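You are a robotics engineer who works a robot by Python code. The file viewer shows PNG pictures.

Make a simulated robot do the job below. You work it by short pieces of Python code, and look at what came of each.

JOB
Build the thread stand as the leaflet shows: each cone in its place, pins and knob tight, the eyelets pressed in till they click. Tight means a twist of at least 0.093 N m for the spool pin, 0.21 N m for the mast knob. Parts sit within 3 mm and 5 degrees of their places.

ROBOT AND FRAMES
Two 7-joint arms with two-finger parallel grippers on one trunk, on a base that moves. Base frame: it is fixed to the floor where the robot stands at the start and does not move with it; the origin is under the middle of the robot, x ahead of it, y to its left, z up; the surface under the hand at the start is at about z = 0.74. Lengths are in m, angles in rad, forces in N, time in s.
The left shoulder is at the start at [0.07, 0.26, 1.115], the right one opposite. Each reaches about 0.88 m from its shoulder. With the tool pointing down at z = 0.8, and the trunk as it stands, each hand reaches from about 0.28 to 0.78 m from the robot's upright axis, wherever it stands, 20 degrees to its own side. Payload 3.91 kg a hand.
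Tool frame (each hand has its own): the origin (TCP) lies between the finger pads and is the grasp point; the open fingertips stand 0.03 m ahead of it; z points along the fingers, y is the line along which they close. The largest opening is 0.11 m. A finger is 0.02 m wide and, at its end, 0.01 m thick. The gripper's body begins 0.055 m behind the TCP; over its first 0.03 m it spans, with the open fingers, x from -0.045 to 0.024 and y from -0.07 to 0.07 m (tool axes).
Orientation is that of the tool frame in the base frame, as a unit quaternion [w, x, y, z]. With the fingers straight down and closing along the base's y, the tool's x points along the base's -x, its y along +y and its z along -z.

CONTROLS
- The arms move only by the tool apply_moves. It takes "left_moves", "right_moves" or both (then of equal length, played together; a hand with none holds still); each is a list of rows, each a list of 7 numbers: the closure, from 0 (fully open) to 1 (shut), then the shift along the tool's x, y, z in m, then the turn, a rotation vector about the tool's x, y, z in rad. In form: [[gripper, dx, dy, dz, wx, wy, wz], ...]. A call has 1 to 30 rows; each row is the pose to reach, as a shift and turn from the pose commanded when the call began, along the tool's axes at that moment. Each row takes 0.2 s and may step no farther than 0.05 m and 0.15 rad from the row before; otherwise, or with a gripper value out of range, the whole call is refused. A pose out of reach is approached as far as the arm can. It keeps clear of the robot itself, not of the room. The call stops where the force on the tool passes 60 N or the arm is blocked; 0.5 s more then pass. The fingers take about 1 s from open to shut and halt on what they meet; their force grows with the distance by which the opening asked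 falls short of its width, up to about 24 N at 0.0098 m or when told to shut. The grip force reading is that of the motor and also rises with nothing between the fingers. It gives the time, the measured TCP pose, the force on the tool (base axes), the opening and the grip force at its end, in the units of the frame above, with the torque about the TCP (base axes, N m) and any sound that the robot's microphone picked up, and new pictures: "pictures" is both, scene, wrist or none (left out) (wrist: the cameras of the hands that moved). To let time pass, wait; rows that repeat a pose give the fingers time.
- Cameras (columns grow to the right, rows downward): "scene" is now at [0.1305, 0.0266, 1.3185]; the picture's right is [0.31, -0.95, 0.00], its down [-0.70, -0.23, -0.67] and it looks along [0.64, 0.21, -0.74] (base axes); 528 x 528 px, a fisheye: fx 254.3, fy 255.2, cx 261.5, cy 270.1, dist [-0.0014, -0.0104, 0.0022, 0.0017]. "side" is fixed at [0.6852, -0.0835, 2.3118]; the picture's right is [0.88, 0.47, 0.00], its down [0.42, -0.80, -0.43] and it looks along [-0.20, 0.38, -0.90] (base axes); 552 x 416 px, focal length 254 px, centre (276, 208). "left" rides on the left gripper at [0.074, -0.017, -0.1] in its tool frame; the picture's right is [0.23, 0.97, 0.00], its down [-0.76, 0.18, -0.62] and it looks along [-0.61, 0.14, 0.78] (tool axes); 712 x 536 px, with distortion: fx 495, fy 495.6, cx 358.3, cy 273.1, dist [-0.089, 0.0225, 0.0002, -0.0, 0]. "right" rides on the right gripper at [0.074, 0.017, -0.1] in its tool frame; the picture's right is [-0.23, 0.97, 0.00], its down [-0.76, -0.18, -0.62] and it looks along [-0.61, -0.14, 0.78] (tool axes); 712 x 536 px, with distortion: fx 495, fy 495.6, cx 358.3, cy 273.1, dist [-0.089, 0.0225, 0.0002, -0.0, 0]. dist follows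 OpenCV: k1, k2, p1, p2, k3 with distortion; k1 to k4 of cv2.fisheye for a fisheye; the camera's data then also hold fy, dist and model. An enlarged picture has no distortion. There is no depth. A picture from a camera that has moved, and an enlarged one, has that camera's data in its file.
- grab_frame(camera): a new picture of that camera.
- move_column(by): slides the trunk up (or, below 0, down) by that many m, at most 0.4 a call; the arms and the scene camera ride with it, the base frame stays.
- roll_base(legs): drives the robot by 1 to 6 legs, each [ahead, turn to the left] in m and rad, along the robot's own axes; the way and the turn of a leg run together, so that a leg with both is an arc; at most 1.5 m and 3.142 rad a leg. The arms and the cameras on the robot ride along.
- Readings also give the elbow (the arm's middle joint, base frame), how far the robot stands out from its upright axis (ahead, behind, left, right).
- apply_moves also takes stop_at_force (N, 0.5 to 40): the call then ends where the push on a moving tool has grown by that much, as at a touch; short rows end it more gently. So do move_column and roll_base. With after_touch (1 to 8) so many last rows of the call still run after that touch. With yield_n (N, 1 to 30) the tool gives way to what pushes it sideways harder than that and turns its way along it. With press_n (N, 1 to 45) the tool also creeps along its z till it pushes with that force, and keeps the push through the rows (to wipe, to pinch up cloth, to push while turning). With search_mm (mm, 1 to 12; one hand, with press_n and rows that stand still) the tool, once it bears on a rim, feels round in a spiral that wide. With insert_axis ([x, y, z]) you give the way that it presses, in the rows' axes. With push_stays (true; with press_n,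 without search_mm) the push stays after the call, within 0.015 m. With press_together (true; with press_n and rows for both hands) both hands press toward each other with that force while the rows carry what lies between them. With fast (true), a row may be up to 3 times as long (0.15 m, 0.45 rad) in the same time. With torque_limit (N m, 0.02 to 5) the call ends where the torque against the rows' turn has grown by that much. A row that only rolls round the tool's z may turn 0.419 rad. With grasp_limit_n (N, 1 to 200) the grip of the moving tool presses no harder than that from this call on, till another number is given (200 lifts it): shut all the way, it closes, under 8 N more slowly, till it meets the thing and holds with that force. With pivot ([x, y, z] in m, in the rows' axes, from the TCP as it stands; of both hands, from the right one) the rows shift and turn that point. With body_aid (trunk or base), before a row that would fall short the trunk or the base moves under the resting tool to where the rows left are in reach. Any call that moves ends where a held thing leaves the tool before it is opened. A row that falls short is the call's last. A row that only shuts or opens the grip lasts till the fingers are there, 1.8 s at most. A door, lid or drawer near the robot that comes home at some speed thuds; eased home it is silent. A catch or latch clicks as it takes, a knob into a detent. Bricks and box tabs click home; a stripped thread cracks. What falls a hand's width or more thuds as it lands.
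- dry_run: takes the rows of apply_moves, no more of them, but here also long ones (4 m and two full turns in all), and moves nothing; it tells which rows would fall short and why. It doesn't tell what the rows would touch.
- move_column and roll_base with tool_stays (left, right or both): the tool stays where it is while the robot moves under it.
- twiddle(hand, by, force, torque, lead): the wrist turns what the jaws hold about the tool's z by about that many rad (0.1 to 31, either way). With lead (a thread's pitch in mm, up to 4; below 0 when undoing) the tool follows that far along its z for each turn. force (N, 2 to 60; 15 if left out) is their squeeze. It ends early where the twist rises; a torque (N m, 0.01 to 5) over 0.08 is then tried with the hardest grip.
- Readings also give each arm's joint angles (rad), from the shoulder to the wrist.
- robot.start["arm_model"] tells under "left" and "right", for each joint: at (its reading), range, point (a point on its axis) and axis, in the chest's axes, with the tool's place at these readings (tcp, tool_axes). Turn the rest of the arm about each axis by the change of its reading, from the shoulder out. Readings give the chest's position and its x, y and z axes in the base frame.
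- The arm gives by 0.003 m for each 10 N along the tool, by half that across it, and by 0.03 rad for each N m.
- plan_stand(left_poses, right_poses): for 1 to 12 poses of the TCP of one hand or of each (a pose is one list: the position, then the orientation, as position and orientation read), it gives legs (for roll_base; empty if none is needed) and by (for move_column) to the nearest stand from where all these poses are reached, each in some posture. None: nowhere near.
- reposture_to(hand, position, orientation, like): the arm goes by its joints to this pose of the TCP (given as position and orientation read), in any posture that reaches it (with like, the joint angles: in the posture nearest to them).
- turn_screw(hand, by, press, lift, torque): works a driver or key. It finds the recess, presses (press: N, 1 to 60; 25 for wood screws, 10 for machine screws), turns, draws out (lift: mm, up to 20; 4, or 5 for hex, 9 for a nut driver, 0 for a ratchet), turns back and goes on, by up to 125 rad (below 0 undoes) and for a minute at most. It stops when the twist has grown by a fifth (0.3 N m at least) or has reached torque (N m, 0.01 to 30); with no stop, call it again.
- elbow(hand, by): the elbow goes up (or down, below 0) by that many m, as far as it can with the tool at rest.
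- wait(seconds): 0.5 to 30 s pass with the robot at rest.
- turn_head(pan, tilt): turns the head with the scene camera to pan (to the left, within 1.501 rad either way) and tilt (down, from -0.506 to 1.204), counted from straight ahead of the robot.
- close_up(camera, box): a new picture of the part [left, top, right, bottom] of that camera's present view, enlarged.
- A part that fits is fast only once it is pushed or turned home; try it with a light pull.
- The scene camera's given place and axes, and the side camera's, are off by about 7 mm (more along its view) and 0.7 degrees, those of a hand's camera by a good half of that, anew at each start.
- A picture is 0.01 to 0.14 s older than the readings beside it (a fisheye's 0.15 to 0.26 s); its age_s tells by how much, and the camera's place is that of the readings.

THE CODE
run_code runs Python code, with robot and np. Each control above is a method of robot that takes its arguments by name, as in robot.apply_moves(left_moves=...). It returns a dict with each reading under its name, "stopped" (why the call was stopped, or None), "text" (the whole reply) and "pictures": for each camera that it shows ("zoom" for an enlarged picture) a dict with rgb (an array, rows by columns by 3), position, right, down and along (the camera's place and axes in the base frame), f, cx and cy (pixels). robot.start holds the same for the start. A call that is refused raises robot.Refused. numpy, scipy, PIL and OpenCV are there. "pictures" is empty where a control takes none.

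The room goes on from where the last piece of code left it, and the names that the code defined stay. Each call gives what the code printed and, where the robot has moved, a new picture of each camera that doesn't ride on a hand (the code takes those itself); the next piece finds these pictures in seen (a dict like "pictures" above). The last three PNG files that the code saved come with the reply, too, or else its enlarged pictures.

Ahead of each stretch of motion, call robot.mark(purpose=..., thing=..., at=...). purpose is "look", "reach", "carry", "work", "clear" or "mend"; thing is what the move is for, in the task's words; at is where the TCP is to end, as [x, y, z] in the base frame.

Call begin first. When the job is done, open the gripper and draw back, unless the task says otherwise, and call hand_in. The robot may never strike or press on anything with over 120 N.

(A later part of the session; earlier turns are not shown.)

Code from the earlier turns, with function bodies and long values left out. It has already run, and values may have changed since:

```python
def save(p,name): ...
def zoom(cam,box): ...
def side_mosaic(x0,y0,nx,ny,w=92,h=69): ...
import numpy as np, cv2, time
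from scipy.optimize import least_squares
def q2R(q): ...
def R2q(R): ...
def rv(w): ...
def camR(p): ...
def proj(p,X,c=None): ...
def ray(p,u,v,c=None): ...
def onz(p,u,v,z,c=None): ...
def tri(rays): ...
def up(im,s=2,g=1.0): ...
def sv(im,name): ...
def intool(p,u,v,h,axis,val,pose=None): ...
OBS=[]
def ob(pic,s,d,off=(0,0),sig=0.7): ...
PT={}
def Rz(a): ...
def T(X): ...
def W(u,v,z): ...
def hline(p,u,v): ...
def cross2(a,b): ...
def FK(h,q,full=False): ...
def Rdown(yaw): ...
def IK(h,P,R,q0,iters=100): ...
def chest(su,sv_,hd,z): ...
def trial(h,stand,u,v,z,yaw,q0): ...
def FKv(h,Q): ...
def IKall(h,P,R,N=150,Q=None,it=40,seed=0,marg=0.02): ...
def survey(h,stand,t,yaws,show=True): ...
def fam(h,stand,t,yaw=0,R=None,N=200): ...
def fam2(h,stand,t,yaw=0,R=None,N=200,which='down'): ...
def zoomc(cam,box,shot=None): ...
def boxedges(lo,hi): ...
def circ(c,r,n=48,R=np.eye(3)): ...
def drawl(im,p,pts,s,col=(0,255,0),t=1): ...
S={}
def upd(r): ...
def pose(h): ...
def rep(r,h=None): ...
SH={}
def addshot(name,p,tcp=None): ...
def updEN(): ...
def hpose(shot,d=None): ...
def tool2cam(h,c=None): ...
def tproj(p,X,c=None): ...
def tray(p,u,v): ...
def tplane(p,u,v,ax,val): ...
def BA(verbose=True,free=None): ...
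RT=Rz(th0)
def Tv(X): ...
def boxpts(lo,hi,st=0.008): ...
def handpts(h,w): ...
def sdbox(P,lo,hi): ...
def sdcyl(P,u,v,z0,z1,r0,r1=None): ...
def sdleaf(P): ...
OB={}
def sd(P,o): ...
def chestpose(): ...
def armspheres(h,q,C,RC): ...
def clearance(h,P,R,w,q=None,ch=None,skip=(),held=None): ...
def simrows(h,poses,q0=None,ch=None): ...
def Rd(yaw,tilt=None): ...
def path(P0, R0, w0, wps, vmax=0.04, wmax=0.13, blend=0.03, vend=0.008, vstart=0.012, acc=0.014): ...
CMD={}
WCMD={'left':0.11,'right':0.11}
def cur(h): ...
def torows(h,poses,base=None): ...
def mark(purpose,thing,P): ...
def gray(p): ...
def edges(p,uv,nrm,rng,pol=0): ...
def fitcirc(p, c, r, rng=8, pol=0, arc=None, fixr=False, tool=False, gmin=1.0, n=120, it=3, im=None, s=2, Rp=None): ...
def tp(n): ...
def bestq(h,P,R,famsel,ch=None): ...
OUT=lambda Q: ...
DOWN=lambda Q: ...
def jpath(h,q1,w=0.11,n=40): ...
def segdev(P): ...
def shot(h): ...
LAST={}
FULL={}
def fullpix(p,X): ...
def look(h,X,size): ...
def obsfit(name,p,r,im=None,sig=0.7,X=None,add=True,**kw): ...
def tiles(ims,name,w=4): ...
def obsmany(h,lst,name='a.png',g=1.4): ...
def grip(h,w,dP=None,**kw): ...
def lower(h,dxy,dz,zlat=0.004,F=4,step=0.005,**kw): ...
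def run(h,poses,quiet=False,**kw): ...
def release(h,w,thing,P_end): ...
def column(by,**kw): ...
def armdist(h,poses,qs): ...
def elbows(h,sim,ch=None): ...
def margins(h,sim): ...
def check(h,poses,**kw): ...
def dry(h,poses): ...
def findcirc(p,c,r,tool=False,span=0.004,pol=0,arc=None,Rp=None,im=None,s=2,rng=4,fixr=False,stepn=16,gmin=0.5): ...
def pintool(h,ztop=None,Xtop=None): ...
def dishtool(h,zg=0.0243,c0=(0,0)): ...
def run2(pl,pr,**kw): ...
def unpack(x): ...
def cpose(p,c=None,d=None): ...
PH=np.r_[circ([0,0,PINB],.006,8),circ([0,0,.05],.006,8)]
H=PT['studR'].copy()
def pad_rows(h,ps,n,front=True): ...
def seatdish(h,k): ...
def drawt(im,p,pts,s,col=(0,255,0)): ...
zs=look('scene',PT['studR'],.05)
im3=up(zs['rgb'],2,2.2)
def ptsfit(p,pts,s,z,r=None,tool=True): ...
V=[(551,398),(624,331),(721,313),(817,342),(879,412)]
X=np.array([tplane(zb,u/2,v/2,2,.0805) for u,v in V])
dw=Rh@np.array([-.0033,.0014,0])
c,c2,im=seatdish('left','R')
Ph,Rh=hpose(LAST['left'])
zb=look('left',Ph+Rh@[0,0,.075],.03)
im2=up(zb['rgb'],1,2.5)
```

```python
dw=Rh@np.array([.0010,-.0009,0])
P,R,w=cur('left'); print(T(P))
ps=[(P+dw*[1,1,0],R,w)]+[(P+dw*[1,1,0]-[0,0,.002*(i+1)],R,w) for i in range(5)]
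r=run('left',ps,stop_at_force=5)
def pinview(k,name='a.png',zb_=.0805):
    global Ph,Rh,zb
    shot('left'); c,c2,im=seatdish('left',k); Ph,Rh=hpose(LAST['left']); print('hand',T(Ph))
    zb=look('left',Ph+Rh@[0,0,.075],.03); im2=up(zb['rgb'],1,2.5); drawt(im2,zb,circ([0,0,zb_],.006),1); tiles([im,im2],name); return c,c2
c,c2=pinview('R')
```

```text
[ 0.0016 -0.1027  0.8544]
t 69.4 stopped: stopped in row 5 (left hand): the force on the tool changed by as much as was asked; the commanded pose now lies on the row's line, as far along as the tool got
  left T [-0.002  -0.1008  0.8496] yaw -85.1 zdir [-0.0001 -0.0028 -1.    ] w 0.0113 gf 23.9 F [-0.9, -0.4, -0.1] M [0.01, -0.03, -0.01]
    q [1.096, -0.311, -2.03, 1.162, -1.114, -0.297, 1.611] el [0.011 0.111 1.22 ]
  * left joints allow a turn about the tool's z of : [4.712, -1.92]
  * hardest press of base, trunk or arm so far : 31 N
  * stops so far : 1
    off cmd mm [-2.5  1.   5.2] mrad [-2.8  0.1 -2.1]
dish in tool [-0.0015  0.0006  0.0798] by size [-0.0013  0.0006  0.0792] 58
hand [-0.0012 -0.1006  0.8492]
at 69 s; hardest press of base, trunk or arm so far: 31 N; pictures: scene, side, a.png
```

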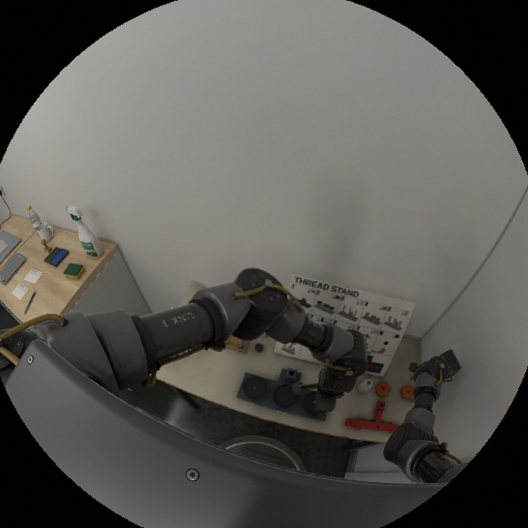

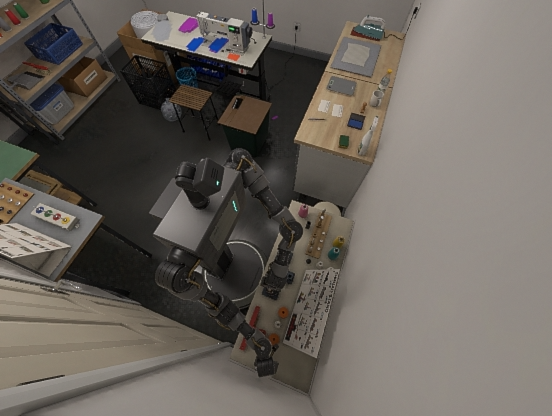

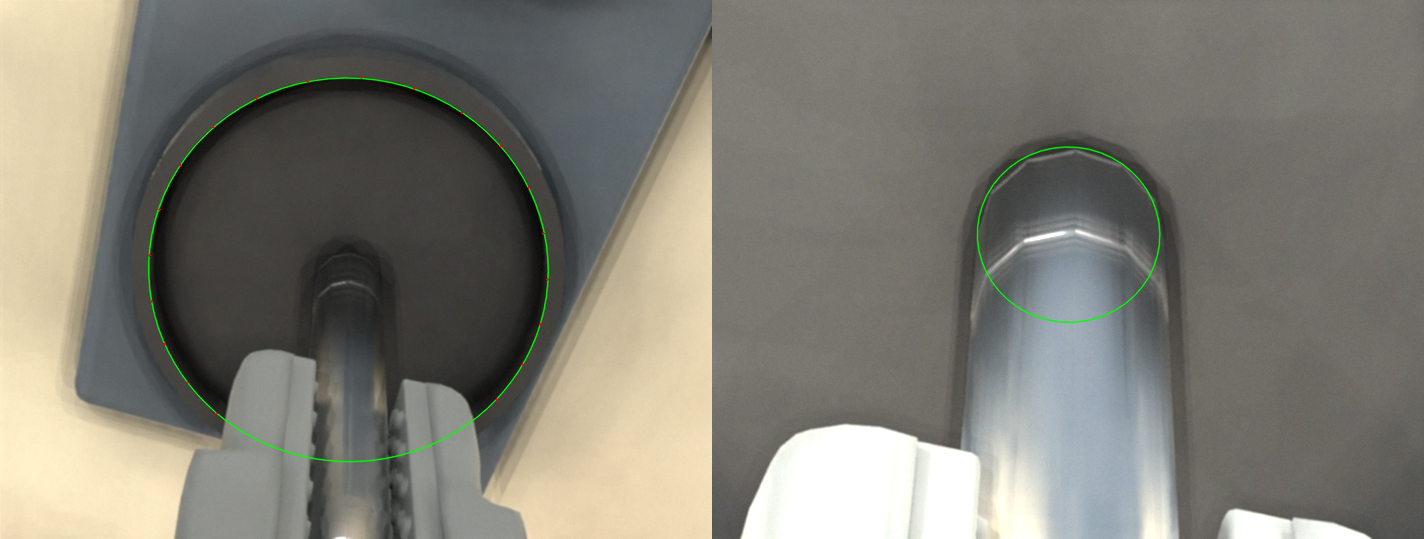

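```python
mark('work','first spool pin',pose('left')[0]-[0,0,.0045])
def twiddle(h,**kw):
    r=upd(robot.twiddle(hand=h,**kw)); CMD[h]=None; WCMD[h]=S[h+'_gripper_width']; rep(r,h); return r
r=twiddle('left',by=12,lead=1.0,torque=0.14)
c,c2=pinview('R'); cp,im4=pintool('left',ztop=-.006); sv(im4,'b.png')
```

```text
t 130.9 stopped: None
  left T [-0.0018 -0.1001  0.8479] yaw 66.9 zdir [-0.005  -0.0075 -1.    ] w 0.02 gf 0.1 F [0.4, 0.0, 0.0] M [0.01, -0.02, -0.02]
    q [1.131, -0.33, -2.105, 1.171, -1.058, -0.236, -1.976] el [0.015 0.102 1.23 ]
  * hardest press of base, trunk or arm so far : 31 N
  * stops so far : 1
  * fingers rolled : 12.008
  * strokes : 11
dish in tool [-0.0027 -0.0004  0.0781] by size [-0.0026 -0.0004  0.0779] 56
hand [-0.0005 -0.1011  0.8476]
pin top in tool [-0.0003  0.0001 -0.006 ] r 3.844 55
at 131 s; hardest press of base, trunk or arm so far: 31 N; pictures: scene, side, a.png, b.png
```

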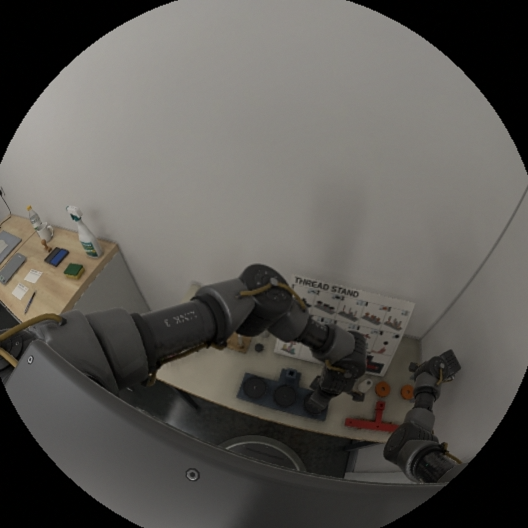

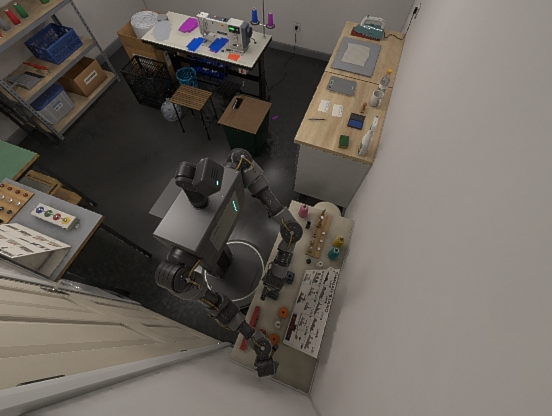

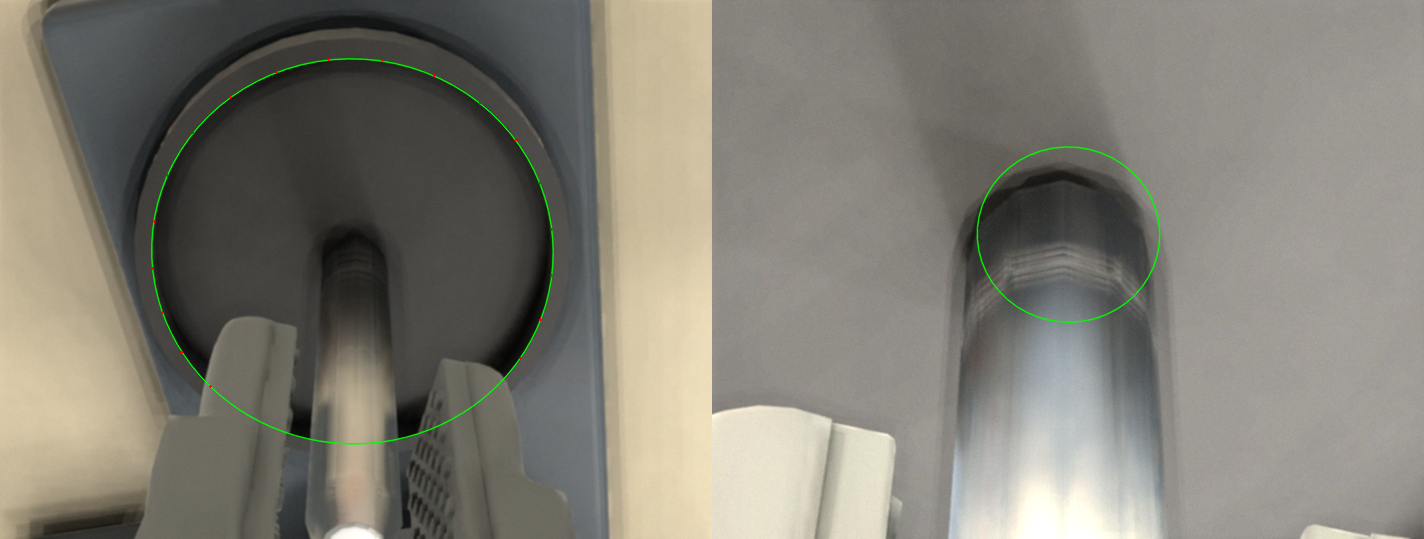

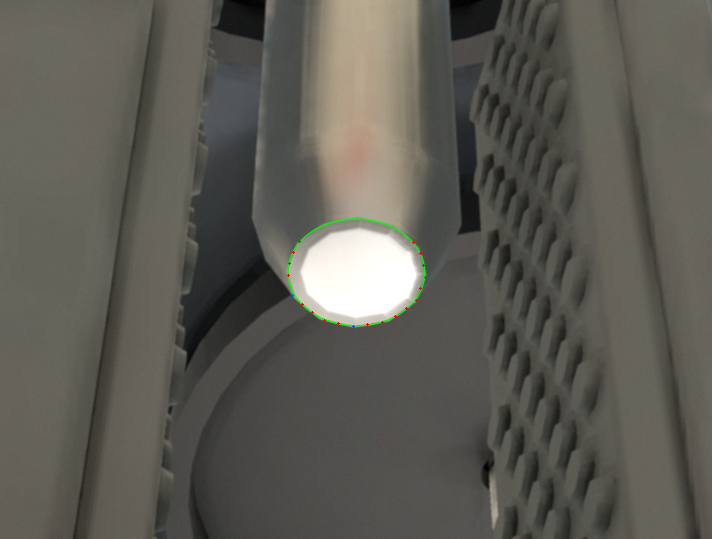

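```python
print([ (n,np.round(T(hpose(n)[0]),4)) for n in SH if n.startswith('left')][-5:])
X=PT['studR'].copy(); X[2]=.7694; PT['rimR']=X
def addrim(h,k):
    z=look(h,PT['rim'+k],.1); c,r1,n,e=findcirc(z,PT['rim'+k],.037,pol=1,arc=(0,135)); uv=proj(z,c); OBS.append(('rim'+k,z,uv[0],uv[1],.8)); print('rim',k,T(c),r1,n); return c
addrim('left','R')
ls=[n for n in SH if n.startswith('left')]
for nm,ct in zip(ls[-4:-1],[(-0.0038,0.0016,0.0918),(0.0005,-0.0009,0.085),(-0.0015,0.0006,0.0798)]):
    pp=dict(cam='left',shot=nm,f=1200.,cx=0.,cy=0.); uv=tproj(pp,ct); OBS.append(('rimR',pp,uv[0],uv[1],.8))
obsmany('left',[('studM',.002,dict(rng=10,add=False))],'b.png')
shot('scene')
for k in 'LM':
    X=PT['stud'+k].copy(); X[2]=.7694; PT['rim'+k]=X
z=look('scene',PT['rimM'],.1); sv(up(z['rgb'],2,2),'a.png')
BA(); print(tp('rimR'),tp('studR'))
for nm in ls[-4:]: print(nm,SH[nm]['d'])
```

```text
[('left20', array([0.1381, 0.3102, 0.8271])), ('left24', array([-0.0026, -0.0981,  0.8612])), ('left27', array([ 0.0015, -0.1021,  0.8544])), ('left28', array([-0.0011, -0.1006,  0.8492])), ('left29', array([-0.0005, -0.1011,  0.8476]))]
rim R [ 0.0005 -0.0993  0.7694] 0.037062912555693224 56
studM d mm [-0.11  0.55  0.  ] r 2.35 n 52 e 0.056
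cost 52.9 n 206 ft [0.0094 0.028 ] EP [-0.0006  0.0019  0.0002 -0.0007  0.0014  0.0001] [0.0006 0.0007 0.0013 0.0007 0.0007 0.0014]
scene [ 0.      0.0025  0.0096  0.0121  0.0128 -0.0131] +- [0.001  0.0015 0.0015 0.0015 0.0015 0.0012]
side [ 0.0048  0.0029  0.0066  0.0063  0.0074 -0.0079] +- [0.0041 0.0035 0.0022 0.0022 0.0025 0.0016]
left [ 0.0012 -0.0003 -0.0039 -0.0096 -0.0007  0.001 ] +- [0.0003 0.0011 0.0014 0.0017 0.0017 0.0013]
right [-0.001  -0.0032  0.0053 -0.0001 -0.0056  0.0026] +- [0.0003 0.0011 0.0014 0.0017 0.0016 0.0011]
[-0.0005 -0.1007  0.7728] [-0.0001 -0.0989  0.7729]
left24 [ 0.0005  0.0002  0.0001 -0.0002  0.0005  0.0001]
left27 [-0.0004 -0.     -0.      0.     -0.0003 -0.0001]
left28 [ 0.0004 -0.0001 -0.      0.0001  0.0003  0.0001]
left29 [ 0.0005 -0.0001 -0.      0.0001  0.0004  0.0001]
at 131 s; hardest press of base, trunk or arm so far: 31 N; pictures: b.png, a.png
```

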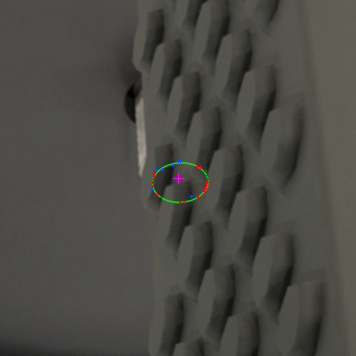

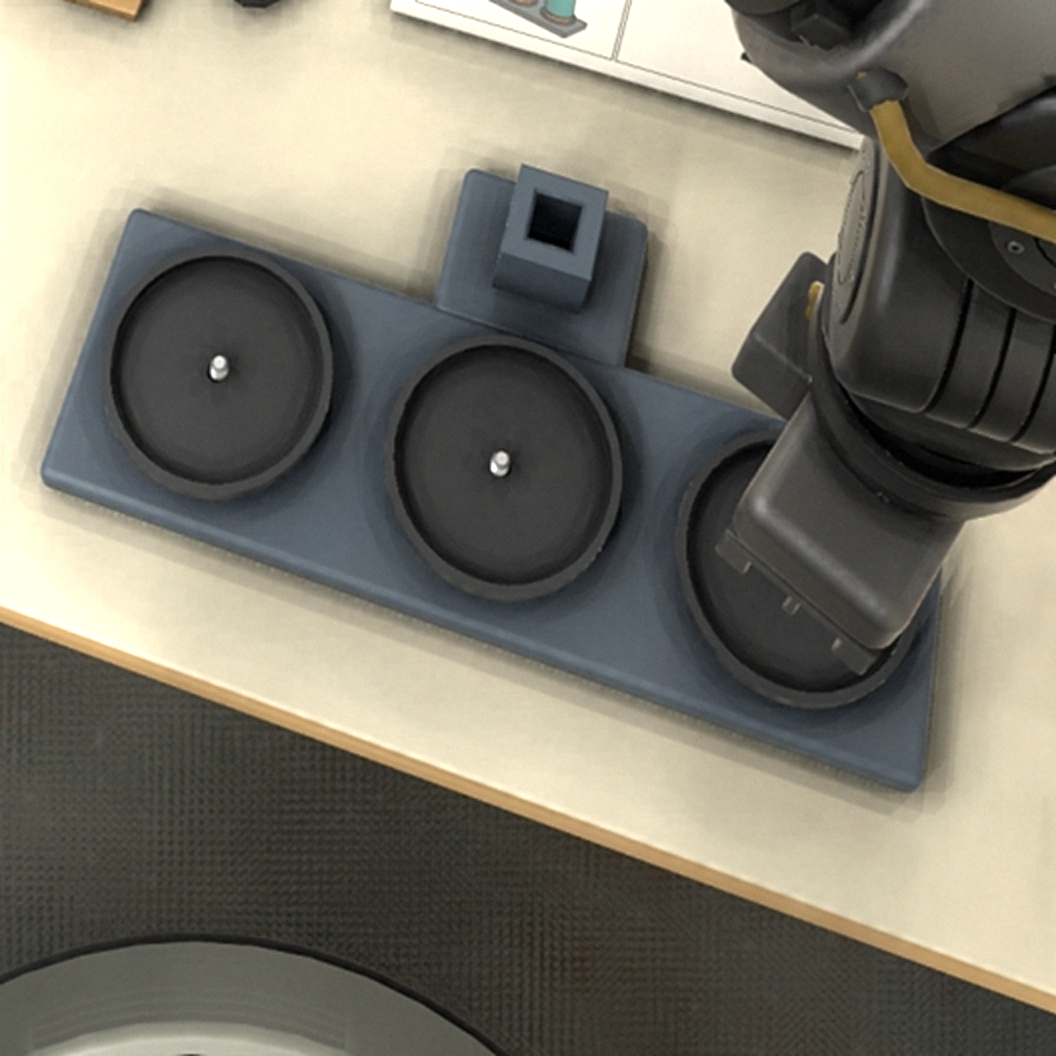

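```python
OBS[:]=[o for o in OBS if o[0]!='rimR']; BA(False); PT['rimR']=np.array([*PT['studR'][:2],.7694])
r=twiddle('left',by=22,lead=1.0,torque=0.14); print(r['text'][-300:])
c,c2=pinview('R'); cp,im4=pintool('left',ztop=-.006)
```

```text
t 181.8 stopped: the twist at the wrist rose to the torque asked for
  left T [ 0.0003 -0.0988  0.8436] yaw 51.5 zdir [-0.0081 -0.0119 -0.9999] w 0.0205 gf 0.1 F [0.3, -0.2, -0.5] M [-0.02, -0.03, -0.01]
    q [1.169, -0.356, -2.201, 1.187, -0.981, -0.169, -2.189] el [0.014 0.099 1.241]
  * hardest press of base, trunk or arm so far : 31 N
  * stops so far : 1
  * fingers rolled : 12.758
  * strokes : 6
1, 0.1643, 1.3925]
chest axes: [[0.9939, 0.1106, -0.0002], [-0.1106, 0.9939, 0.0002], [0.0002, -0.0002, 1.0]]
head pan, tilt: [0.318, 0.834]
hardest press of base, trunk or arm so far: 31 N
stops so far: 1
fingers rolled: 12.758
strokes: 6
stopped: the twist at the wrist rose to the torque asked for
dish in tool [-0.0017 -0.0003  0.0738] by size [-0.0022 -0.0002  0.0749] 55
hand [ 0.0005 -0.0999  0.8432]
pin top in tool [-0.0001  0.0002 -0.006 ] r 3.883 54
at 182 s; hardest press of base, trunk or arm so far: 31 N; pictures: scene, side, a.png
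```

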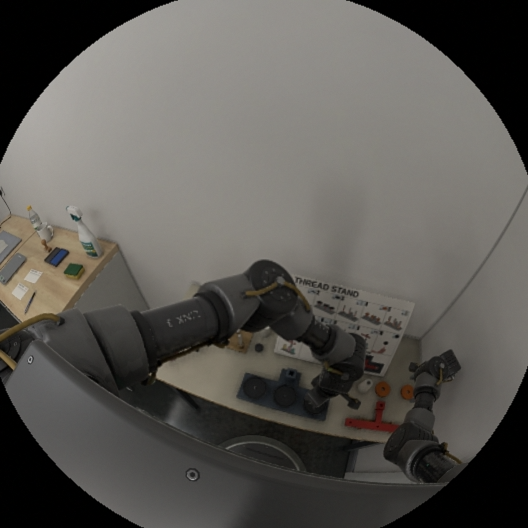

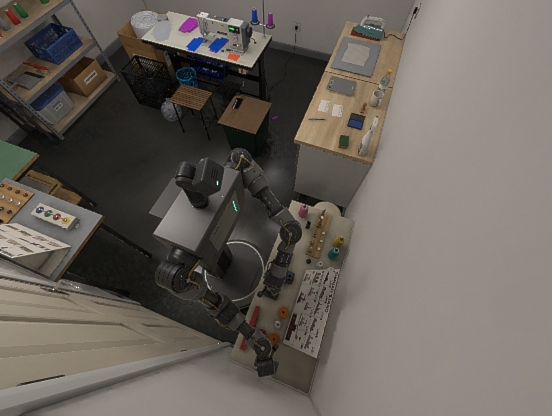

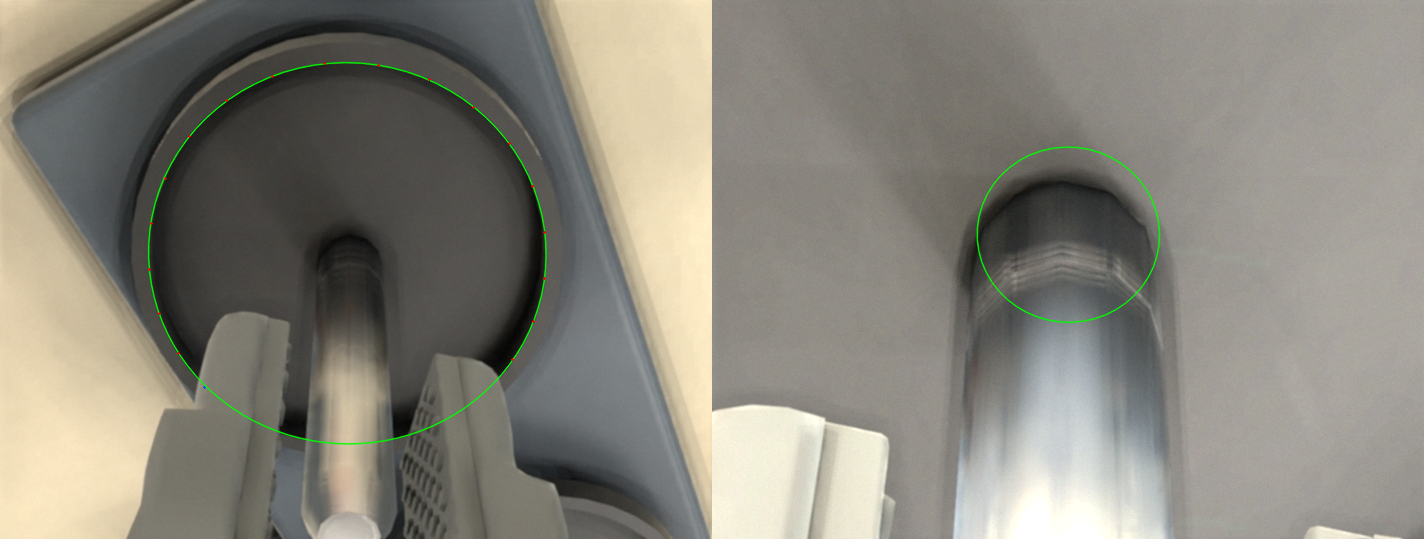

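```python
OB['pinR']=('cyl',*tp('studR')[:2],.76,.85,.006,.006)
def yawof(R): Rt=RT.T@R; return np.degrees(np.arctan2(-Rt[1,0],-Rt[0,0]))
P0,R0,w0=cur('left'); G=np.array([*PT['pin1'][:2],.828])
ps=path(P0,R0,w0,[(P0+[0,0,.06],Rd(55),0.024,.018),(W(.06,.06,.905),Rd(120),0.034,.05),(G+[0,0,.06],Rd(180),None,.025),(G,None,None)],vend=.005,wmax=.145)
check('left',ps,thr=.02); print(dry('left',ps),len(ps))
```

```text
check left 21 rows; ik err max 0.0001 q end [ 1.09  0.38 -1.82  1.24 -1.01 -0.28 -0.72] | finger-pinR 5mm@0, finger-pin1 11mm@20, finger-pin2 15mm@20
   margins [1.69 0.06 0.4  0.92 0.29 1.67 0.87] elbow v 0.1 0.38 z 1.22 1.28
(0, 'every row is in reach') 21
at 182 s; hardest press of base, trunk or arm so far: 31 N; pictures: scene, side
```

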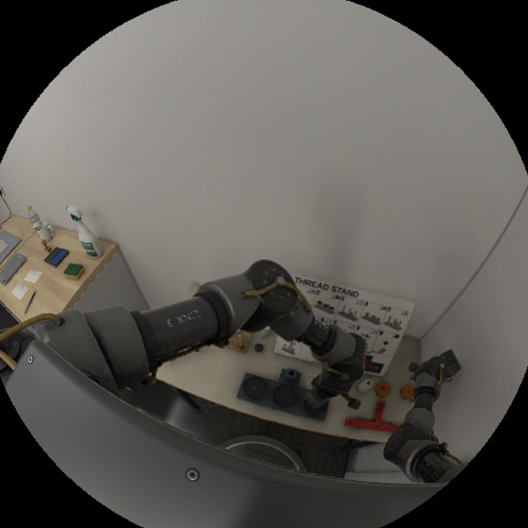

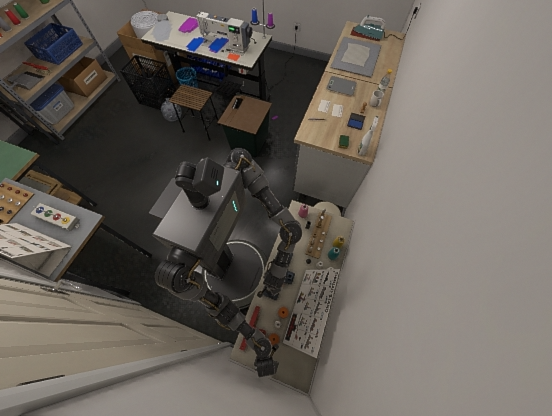

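```python
ps=path(P0,R0,w0,[(P0+[0,0,.06],Rd(55),0.026,.018),(W(.06,.06,.905),Rd(120),0.034,.05),(G+[0,0,.06],Rd(180),None,.025),(G+[0,0,.008],None,None)],vend=.005,wmax=.145)
mark('reach','second spool pin',G); r=run('left',ps)
shot('left'); cp,im=pintool('left',Xtop=PT['pin1']); Ph,Rh=hpose(LAST['left']); print('pred',Rh.T@(PT['pin1']-Ph)); tiles([im,FULL['left']['rgb']],'a.png')
```

```text
t 186.5 stopped: None
  left T [0.1375 0.2    0.8362] yaw -179.8 zdir [-0.0021 -0.0019 -1.    ] w 0.0331 gf 0.0 F [0.6, 0.1, -0.1] M [0.0, 0.0, -0.01]
    q [1.077, 0.398, -1.765, 1.26, -1.059, -0.312, -0.724] el [0.024 0.374 1.217]
  * left joints allow a turn about the tool's z of : [2.618, -4.189]
  * hardest press of base, trunk or arm so far : 31 N
  * stops so far : 1
    off cmd mm [-1.3 -0.3  0.2] mrad [-1.9  2.1  2.7]
pin top in tool [-0.0005 -0.0001  0.0033] r 3.716 41
pred [ 0.0005 -0.0003  0.0033]
at 186 s; hardest press of base, trunk or arm so far: 31 N; pictures: scene, side, a.png
```

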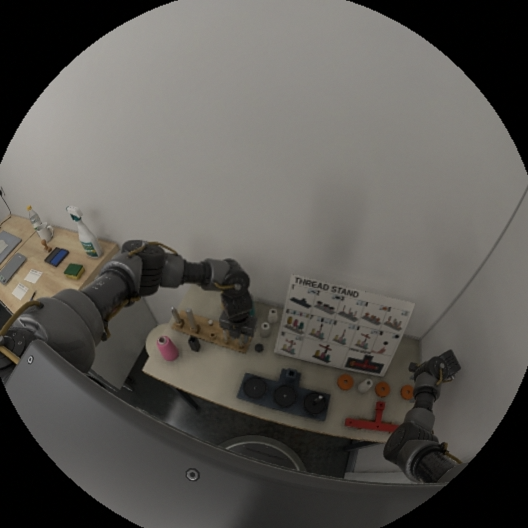

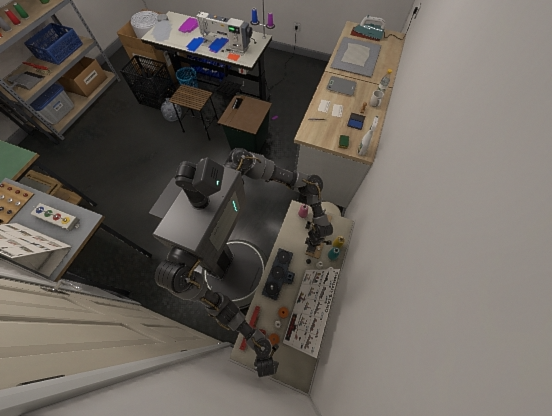

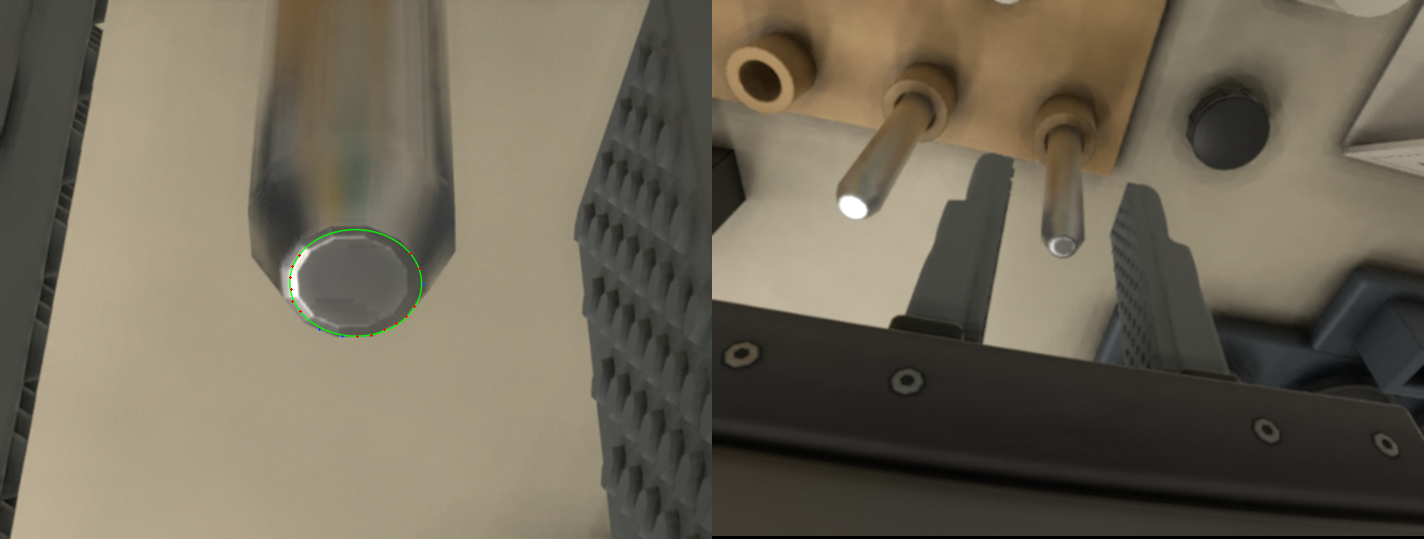

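```python
ims=[]
for nm in ['pin1','pin2']:
    z=look('left',PT[nm],.03); im=up(z['rgb'],1,1.3); c,rr,n,e=findcirc(z,PT[nm],.0039,span=.003,arc=(180,100),fixr=True,im=im,s=1); uv=proj(z,c); OBS.append((nm,z,uv[0],uv[1],2.5)); print(nm,RT.T@(c-PT[nm]),n); ims.append(im)
BA()
P,R,w=cur('left'); G=P-[0,0,.008]
r=run('left',[(P-[0,0,.005],R,.026),(G,R,.02),(G,R,0.0)],quiet=True); print(r['stopped'],S['left_gripper_width'])
del OB['pin1']
shot('left'); cp,im=pintool('left',Xtop=PT['pin1']); ims.append(im)
def carry_pin(k,yaw,via,thing):
    global H
    R1=Rd(yaw); H=PT['stud'+k].copy(); H[2]=.773+.0805+.005; H[:2]-=(R1@[0,0,0])[:2]; P0,R0,_=cur('left')
    ps=path(P0,R0,0,[(P0+[0,0,.055],R0,None,.02)]+via+[(H+[0,0,.022],R1,None,.02),(H,None,None)],vend=.004,wmax=.145,vmax=.035)
    check('left',ps,held=PH,thr=.02,skip=('rack',)); d=dry('left',ps)
    if d[0]: print(d); return
    mark('carry',thing,H-[0,0,.01]); return run('left',ps)
r=carry_pin('M',-80,[],'second spool pin')
c,c2=pinview('M'); tiles(ims,'b.png',3)
```

```text
pin1 [-0.0009  0.0001  0.    ] 43
pin2 [ 0.0002 -0.0003  0.    ] 28
cost 54.7 n 204 ft [0.0094 0.028 ] EP [-0.0009  0.0018  0.0002 -0.0009  0.0013  0.0001] [0.0005 0.0005 0.0012 0.0007 0.0007 0.0013]
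scene [ 0.0002  0.0024  0.0097  0.0119  0.0126 -0.0133] +- [0.001  0.0015 0.0015 0.0015 0.0015 0.0012]
side [ 0.0049  0.0029  0.0069  0.0063  0.0071 -0.0081] +- [0.0041 0.0035 0.0022 0.0022 0.0025 0.0015]
left [ 0.0012 -0.0002 -0.0039 -0.0093 -0.0009  0.0003] +- [0.0003 0.0011 0.0014 0.0017 0.0017 0.0013]
right [-0.0011 -0.0031  0.0053 -0.0001 -0.0055  0.0024] +- [0.0003 0.0011 0.0014 0.0017 0.0016 0.0011]
None 0.0116
pin top in tool [ 0.0001  0.0002 -0.0035] r 3.891 51
 check left 17 rows; ik err max 0.0000 q end [ 0.91  0.03 -1.63  1.46 -1.4  -0.65  1.58] | held-studM 6mm@16, held-dishM 8mm@16
   margins [1.83 0.43 0.81 0.98 0.01 1.36 1.39] elbow v 0.23 0.38 z 1.16 1.24
t 191.6 stopped: None
  left T [-0.0025  0.0023  0.8603] yaw -80.2 zdir [-0.0015  0.0042 -1.    ] w 0.0116 gf 24.5 F [-0.1, -0.5, 0.1] M [0.02, 0.01, 0.01]
    q [1.103, -0.017, -1.944, 1.529, -1.192, -0.452, 1.737] el [0.039 0.217 1.211]
  * left joints allow a turn about the tool's z of : [5.061, -1.396]
  * hardest press of base, trunk or arm so far : 31 N
  * stops so far : 1
    off cmd mm [-2.2  1.3  1.8] mrad [ 4.2  1.5 -3.7]
dish in tool [-0.005   0.0015  0.0906] by size [-0.0047  0.0015  0.0899] 60
hand [-0.0023  0.002   0.8601]
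at 192 s; hardest press of base, trunk or arm so far: 31 N; pictures: scene, side, a.png
```

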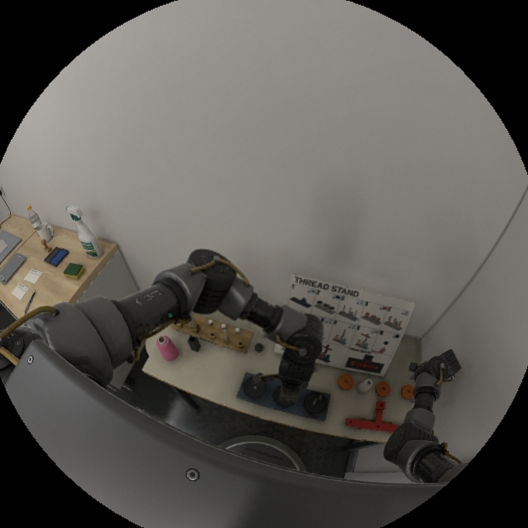

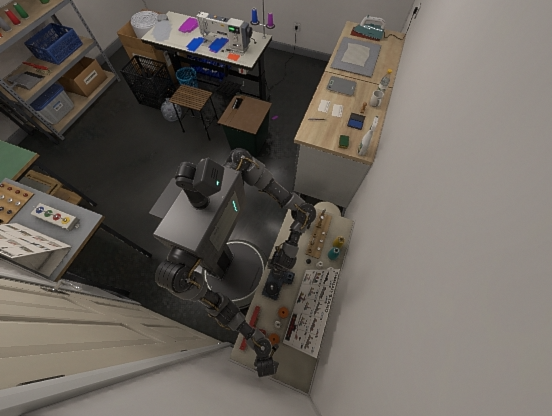

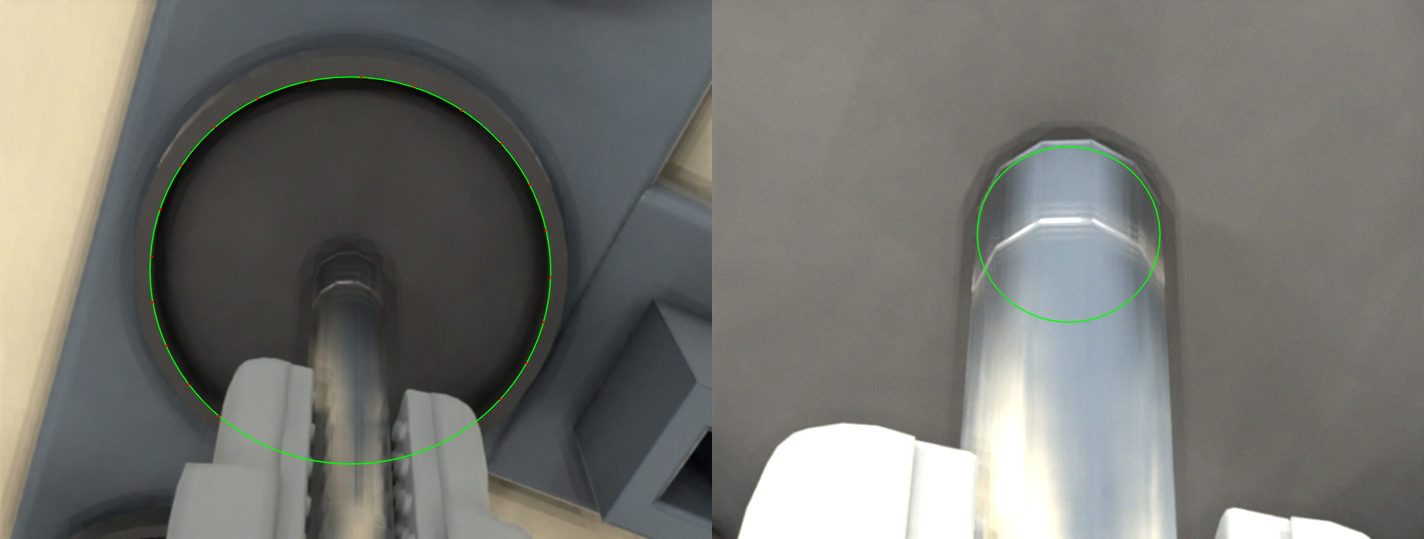

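```python
P,R,w=cur('left'); dw=Rh@np.array([-.0038,.0015,0]); dw[2]=0
r=run('left',[(P+dw*.7-[0,0,.0005],R,w),(P+dw-[0,0,.0012],R,w)])
c,c2=pinview('M',zb_=.083)
```

```text
t 192.3 stopped: None
  left T [-0.0001 -0.0025  0.8576] yaw -80.2 zdir [-0.0015  0.0042 -1.    ] w 0.0116 gf 24.1 F [-0.9, 1.1, 0.2] M [0.01, -0.01, 0.02]
    q [1.1, -0.028, -1.943, 1.504, -1.189, -0.447, 1.723] el [0.039 0.213 1.212]
  * left joints allow a turn about the tool's z of : [5.061, -1.396]
  * hardest press of base, trunk or arm so far : 31 N
  * stops so far : 1
    off cmd mm [-1.9 -0.1  0.3] mrad [ 4.2  1.5 -3.7]
dish in tool [-0.0001 -0.0001  0.0886] by size [-0.0001 -0.0001  0.0885] 60
hand [-0.0003 -0.0022  0.858 ]
at 192 s; hardest press of base, trunk or arm so far: 31 N; pictures: scene, side, a.png
```

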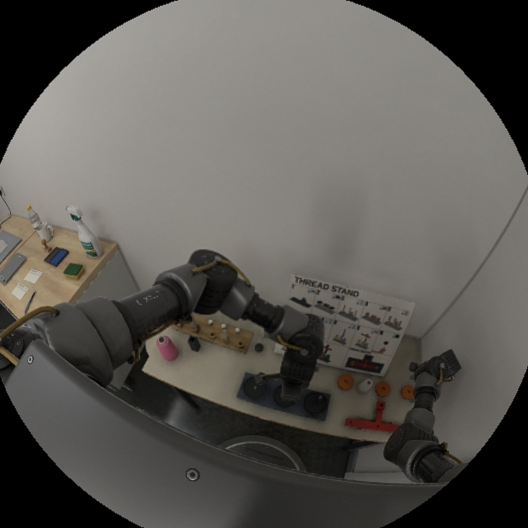

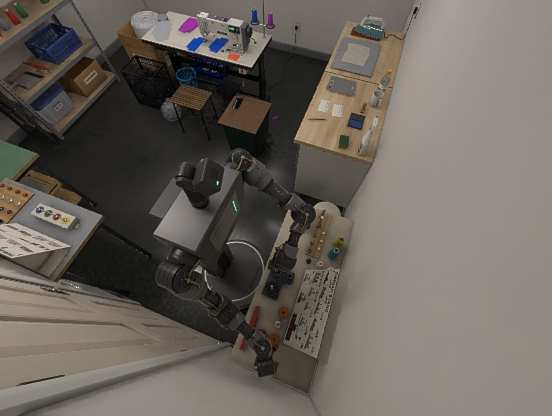

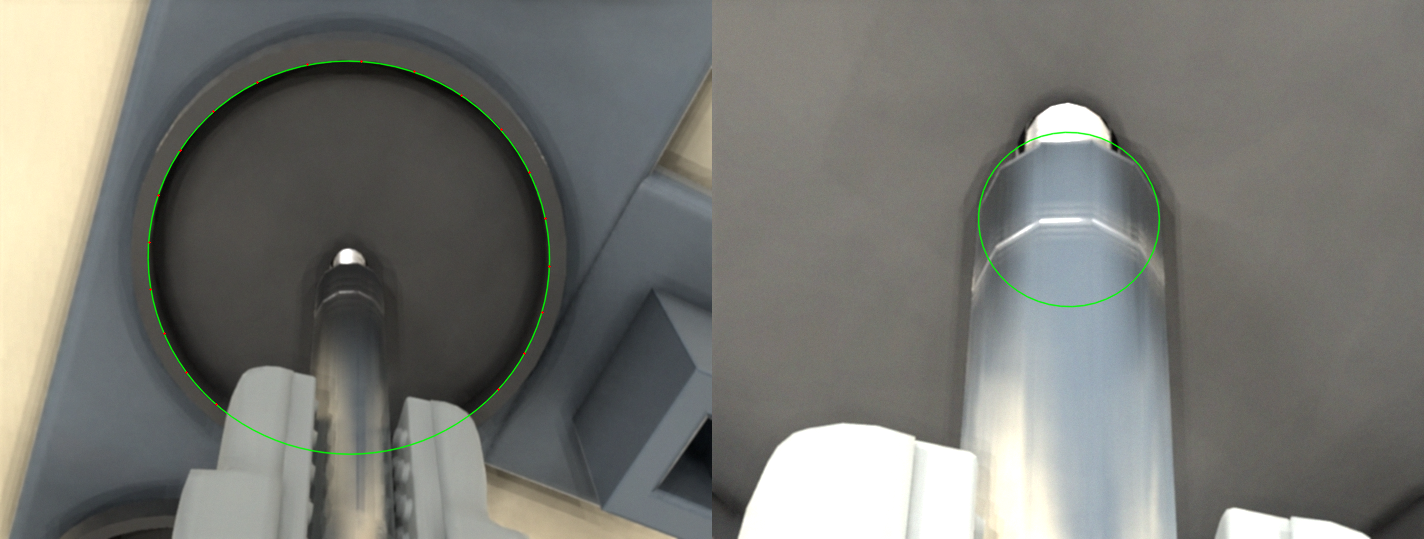

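```python
def seat_and_screw(k,thing,zb_,dxy=(0,0)):
    P,R,w=cur('left'); dw=Rh@np.array([dxy[0],dxy[1],0]); dw[2]=0
    r=run('left',[(P+dw-[0,0,.002*(i+1)],R,w) for i in range(7)],stop_at_force=5)
    c,c2=pinview(k,zb_=zb_); gap=(c[2]+c2[2])/2+.006-zb_; print('gap to floor mm',gap*1e3)
    if gap<.0062:
        mark('work',thing,pose('left')[0]-[0,0,gap])
        r=twiddle('left',by=31,lead=1.0,torque=0.15)
        c,c2=pinview(k,zb_=zb_); cp,im=pintool('left',ztop=zb_-.0865)
    return r
r=seat_and_screw('M','second spool pin',.083)
```

```text
t 193.5 stopped: stopped in row 4 (left hand): the force on the tool changed by as much as was asked; the commanded pose now lies on the row's line, as far along as the tool got
  left T [-0.0004 -0.0024  0.8556] yaw -80.2 zdir [-0.0015  0.0042 -1.    ] w 0.0116 gf 24.2 F [-0.2, 0.5, 0.3] M [-0.01, 0.0, 0.0]
    q [1.094, -0.031, -1.944, 1.492, -1.182, -0.447, 1.714] el [0.04  0.212 1.21 ]
  * left joints allow a turn about the tool's z of : [5.061, -1.396]
  * hardest press of base, trunk or arm so far : 31 N
  * stops so far : 1
    off cmd mm [-2.3  0.1 12.3] mrad [ 4.2  1.5 -3.7]
dish in tool [ 0.0005 -0.0005  0.0855] by size [ 0.0007 -0.0006  0.0852] 60
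hand [ 0.0004 -0.0024  0.8549]
gap to floor mm 8.345292480801861
at 193 s; hardest press of base, trunk or arm so far: 31 N; pictures: scene, side, a.png
```

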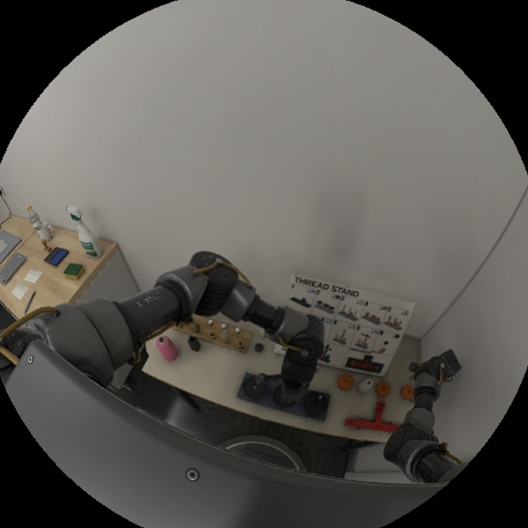

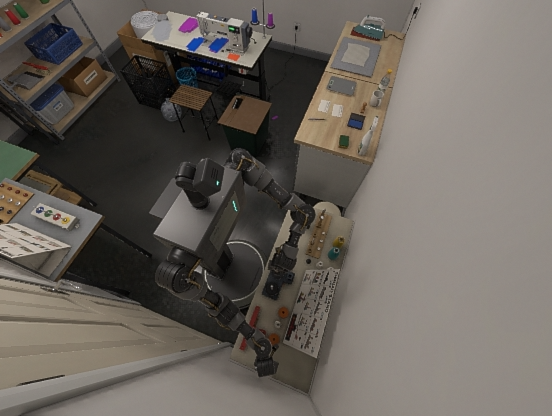

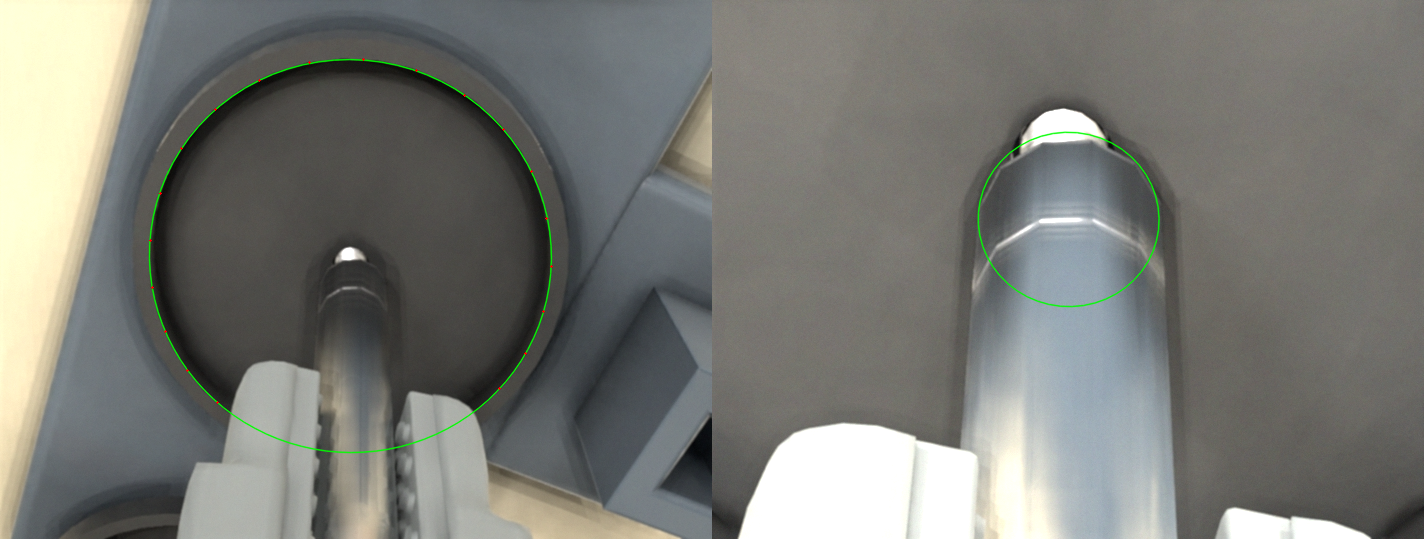

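```python
r=seat_and_screw('M','second spool pin',.083,dxy=(.0011,-.0006))
```

```text
t 194.5 stopped: stopped in row 3 (left hand): the force on the tool changed by as much as was asked; the commanded pose now lies on the row's line, as far along as the tool got
  left T [-0.0009 -0.0026  0.8556] yaw -80.2 zdir [-0.0015  0.0042 -1.    ] w 0.0116 gf 23.7 F [0.2, -0.3, 0.0] M [-0.01, 0.01, -0.01]
    q [1.093, -0.03, -1.943, 1.494, -1.183, -0.449, 1.714] el [0.04  0.21  1.206]
  * left joints allow a turn about the tool's z of : [5.061, -1.396]
  * hardest press of base, trunk or arm so far : 31 N
  * stops so far : 1
    off cmd mm [-1.9 -1.1 14. ] mrad [ 4.2  1.5 -3.7]
dish in tool [ 0.0008 -0.0002  0.0855] by size [ 0.0009 -0.0002  0.0852] 59
hand [-0.0001 -0.0027  0.8549]
gap to floor mm 8.386594029297049
at 195 s; hardest press of base, trunk or arm so far: 31 N; pictures: scene, side, a.png
```

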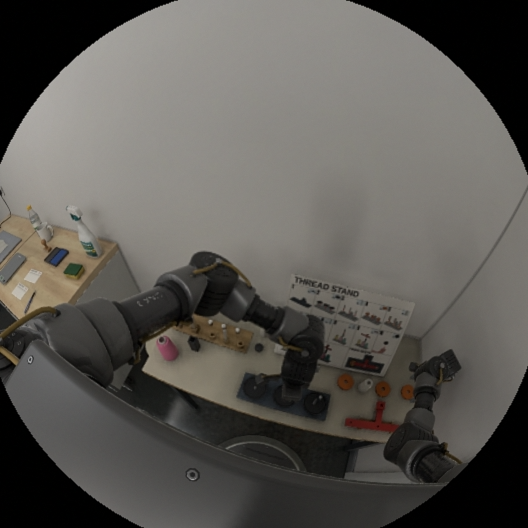

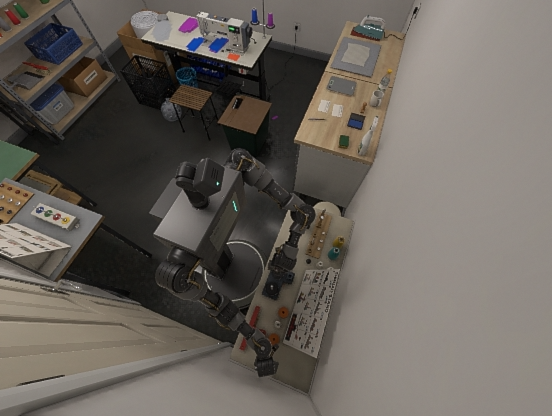

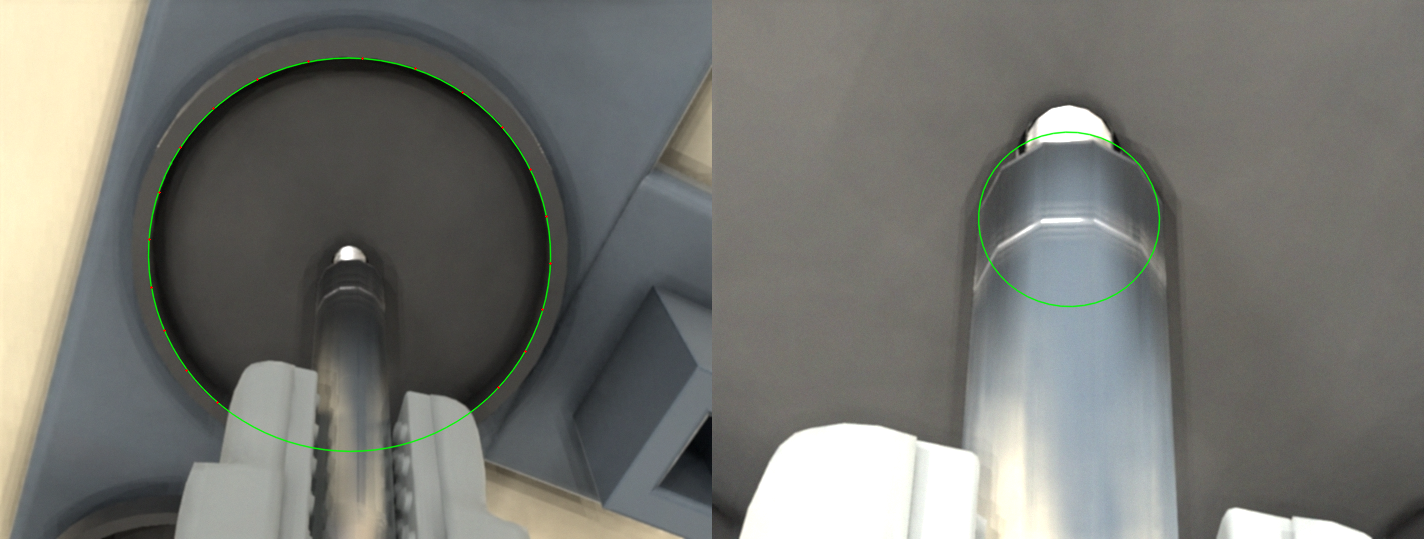

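```python
P,R,w=cur('left'); dw=Rh@np.array([.0014,0,0]); dw[2]=0
r=run('left',[(P+dw+[0,0,.0012],R,w)],quiet=True)
c,c2=pinview('M',zb_=.083)
```

```text
dish in tool [-0.0013  0.0002  0.086 ] by size [-0.0013  0.0002  0.0859] 60
hand [-0.0009 -0.0014  0.8554]
at 195 s; hardest press of base, trunk or arm so far: 31 N; pictures: scene, side, a.png
```

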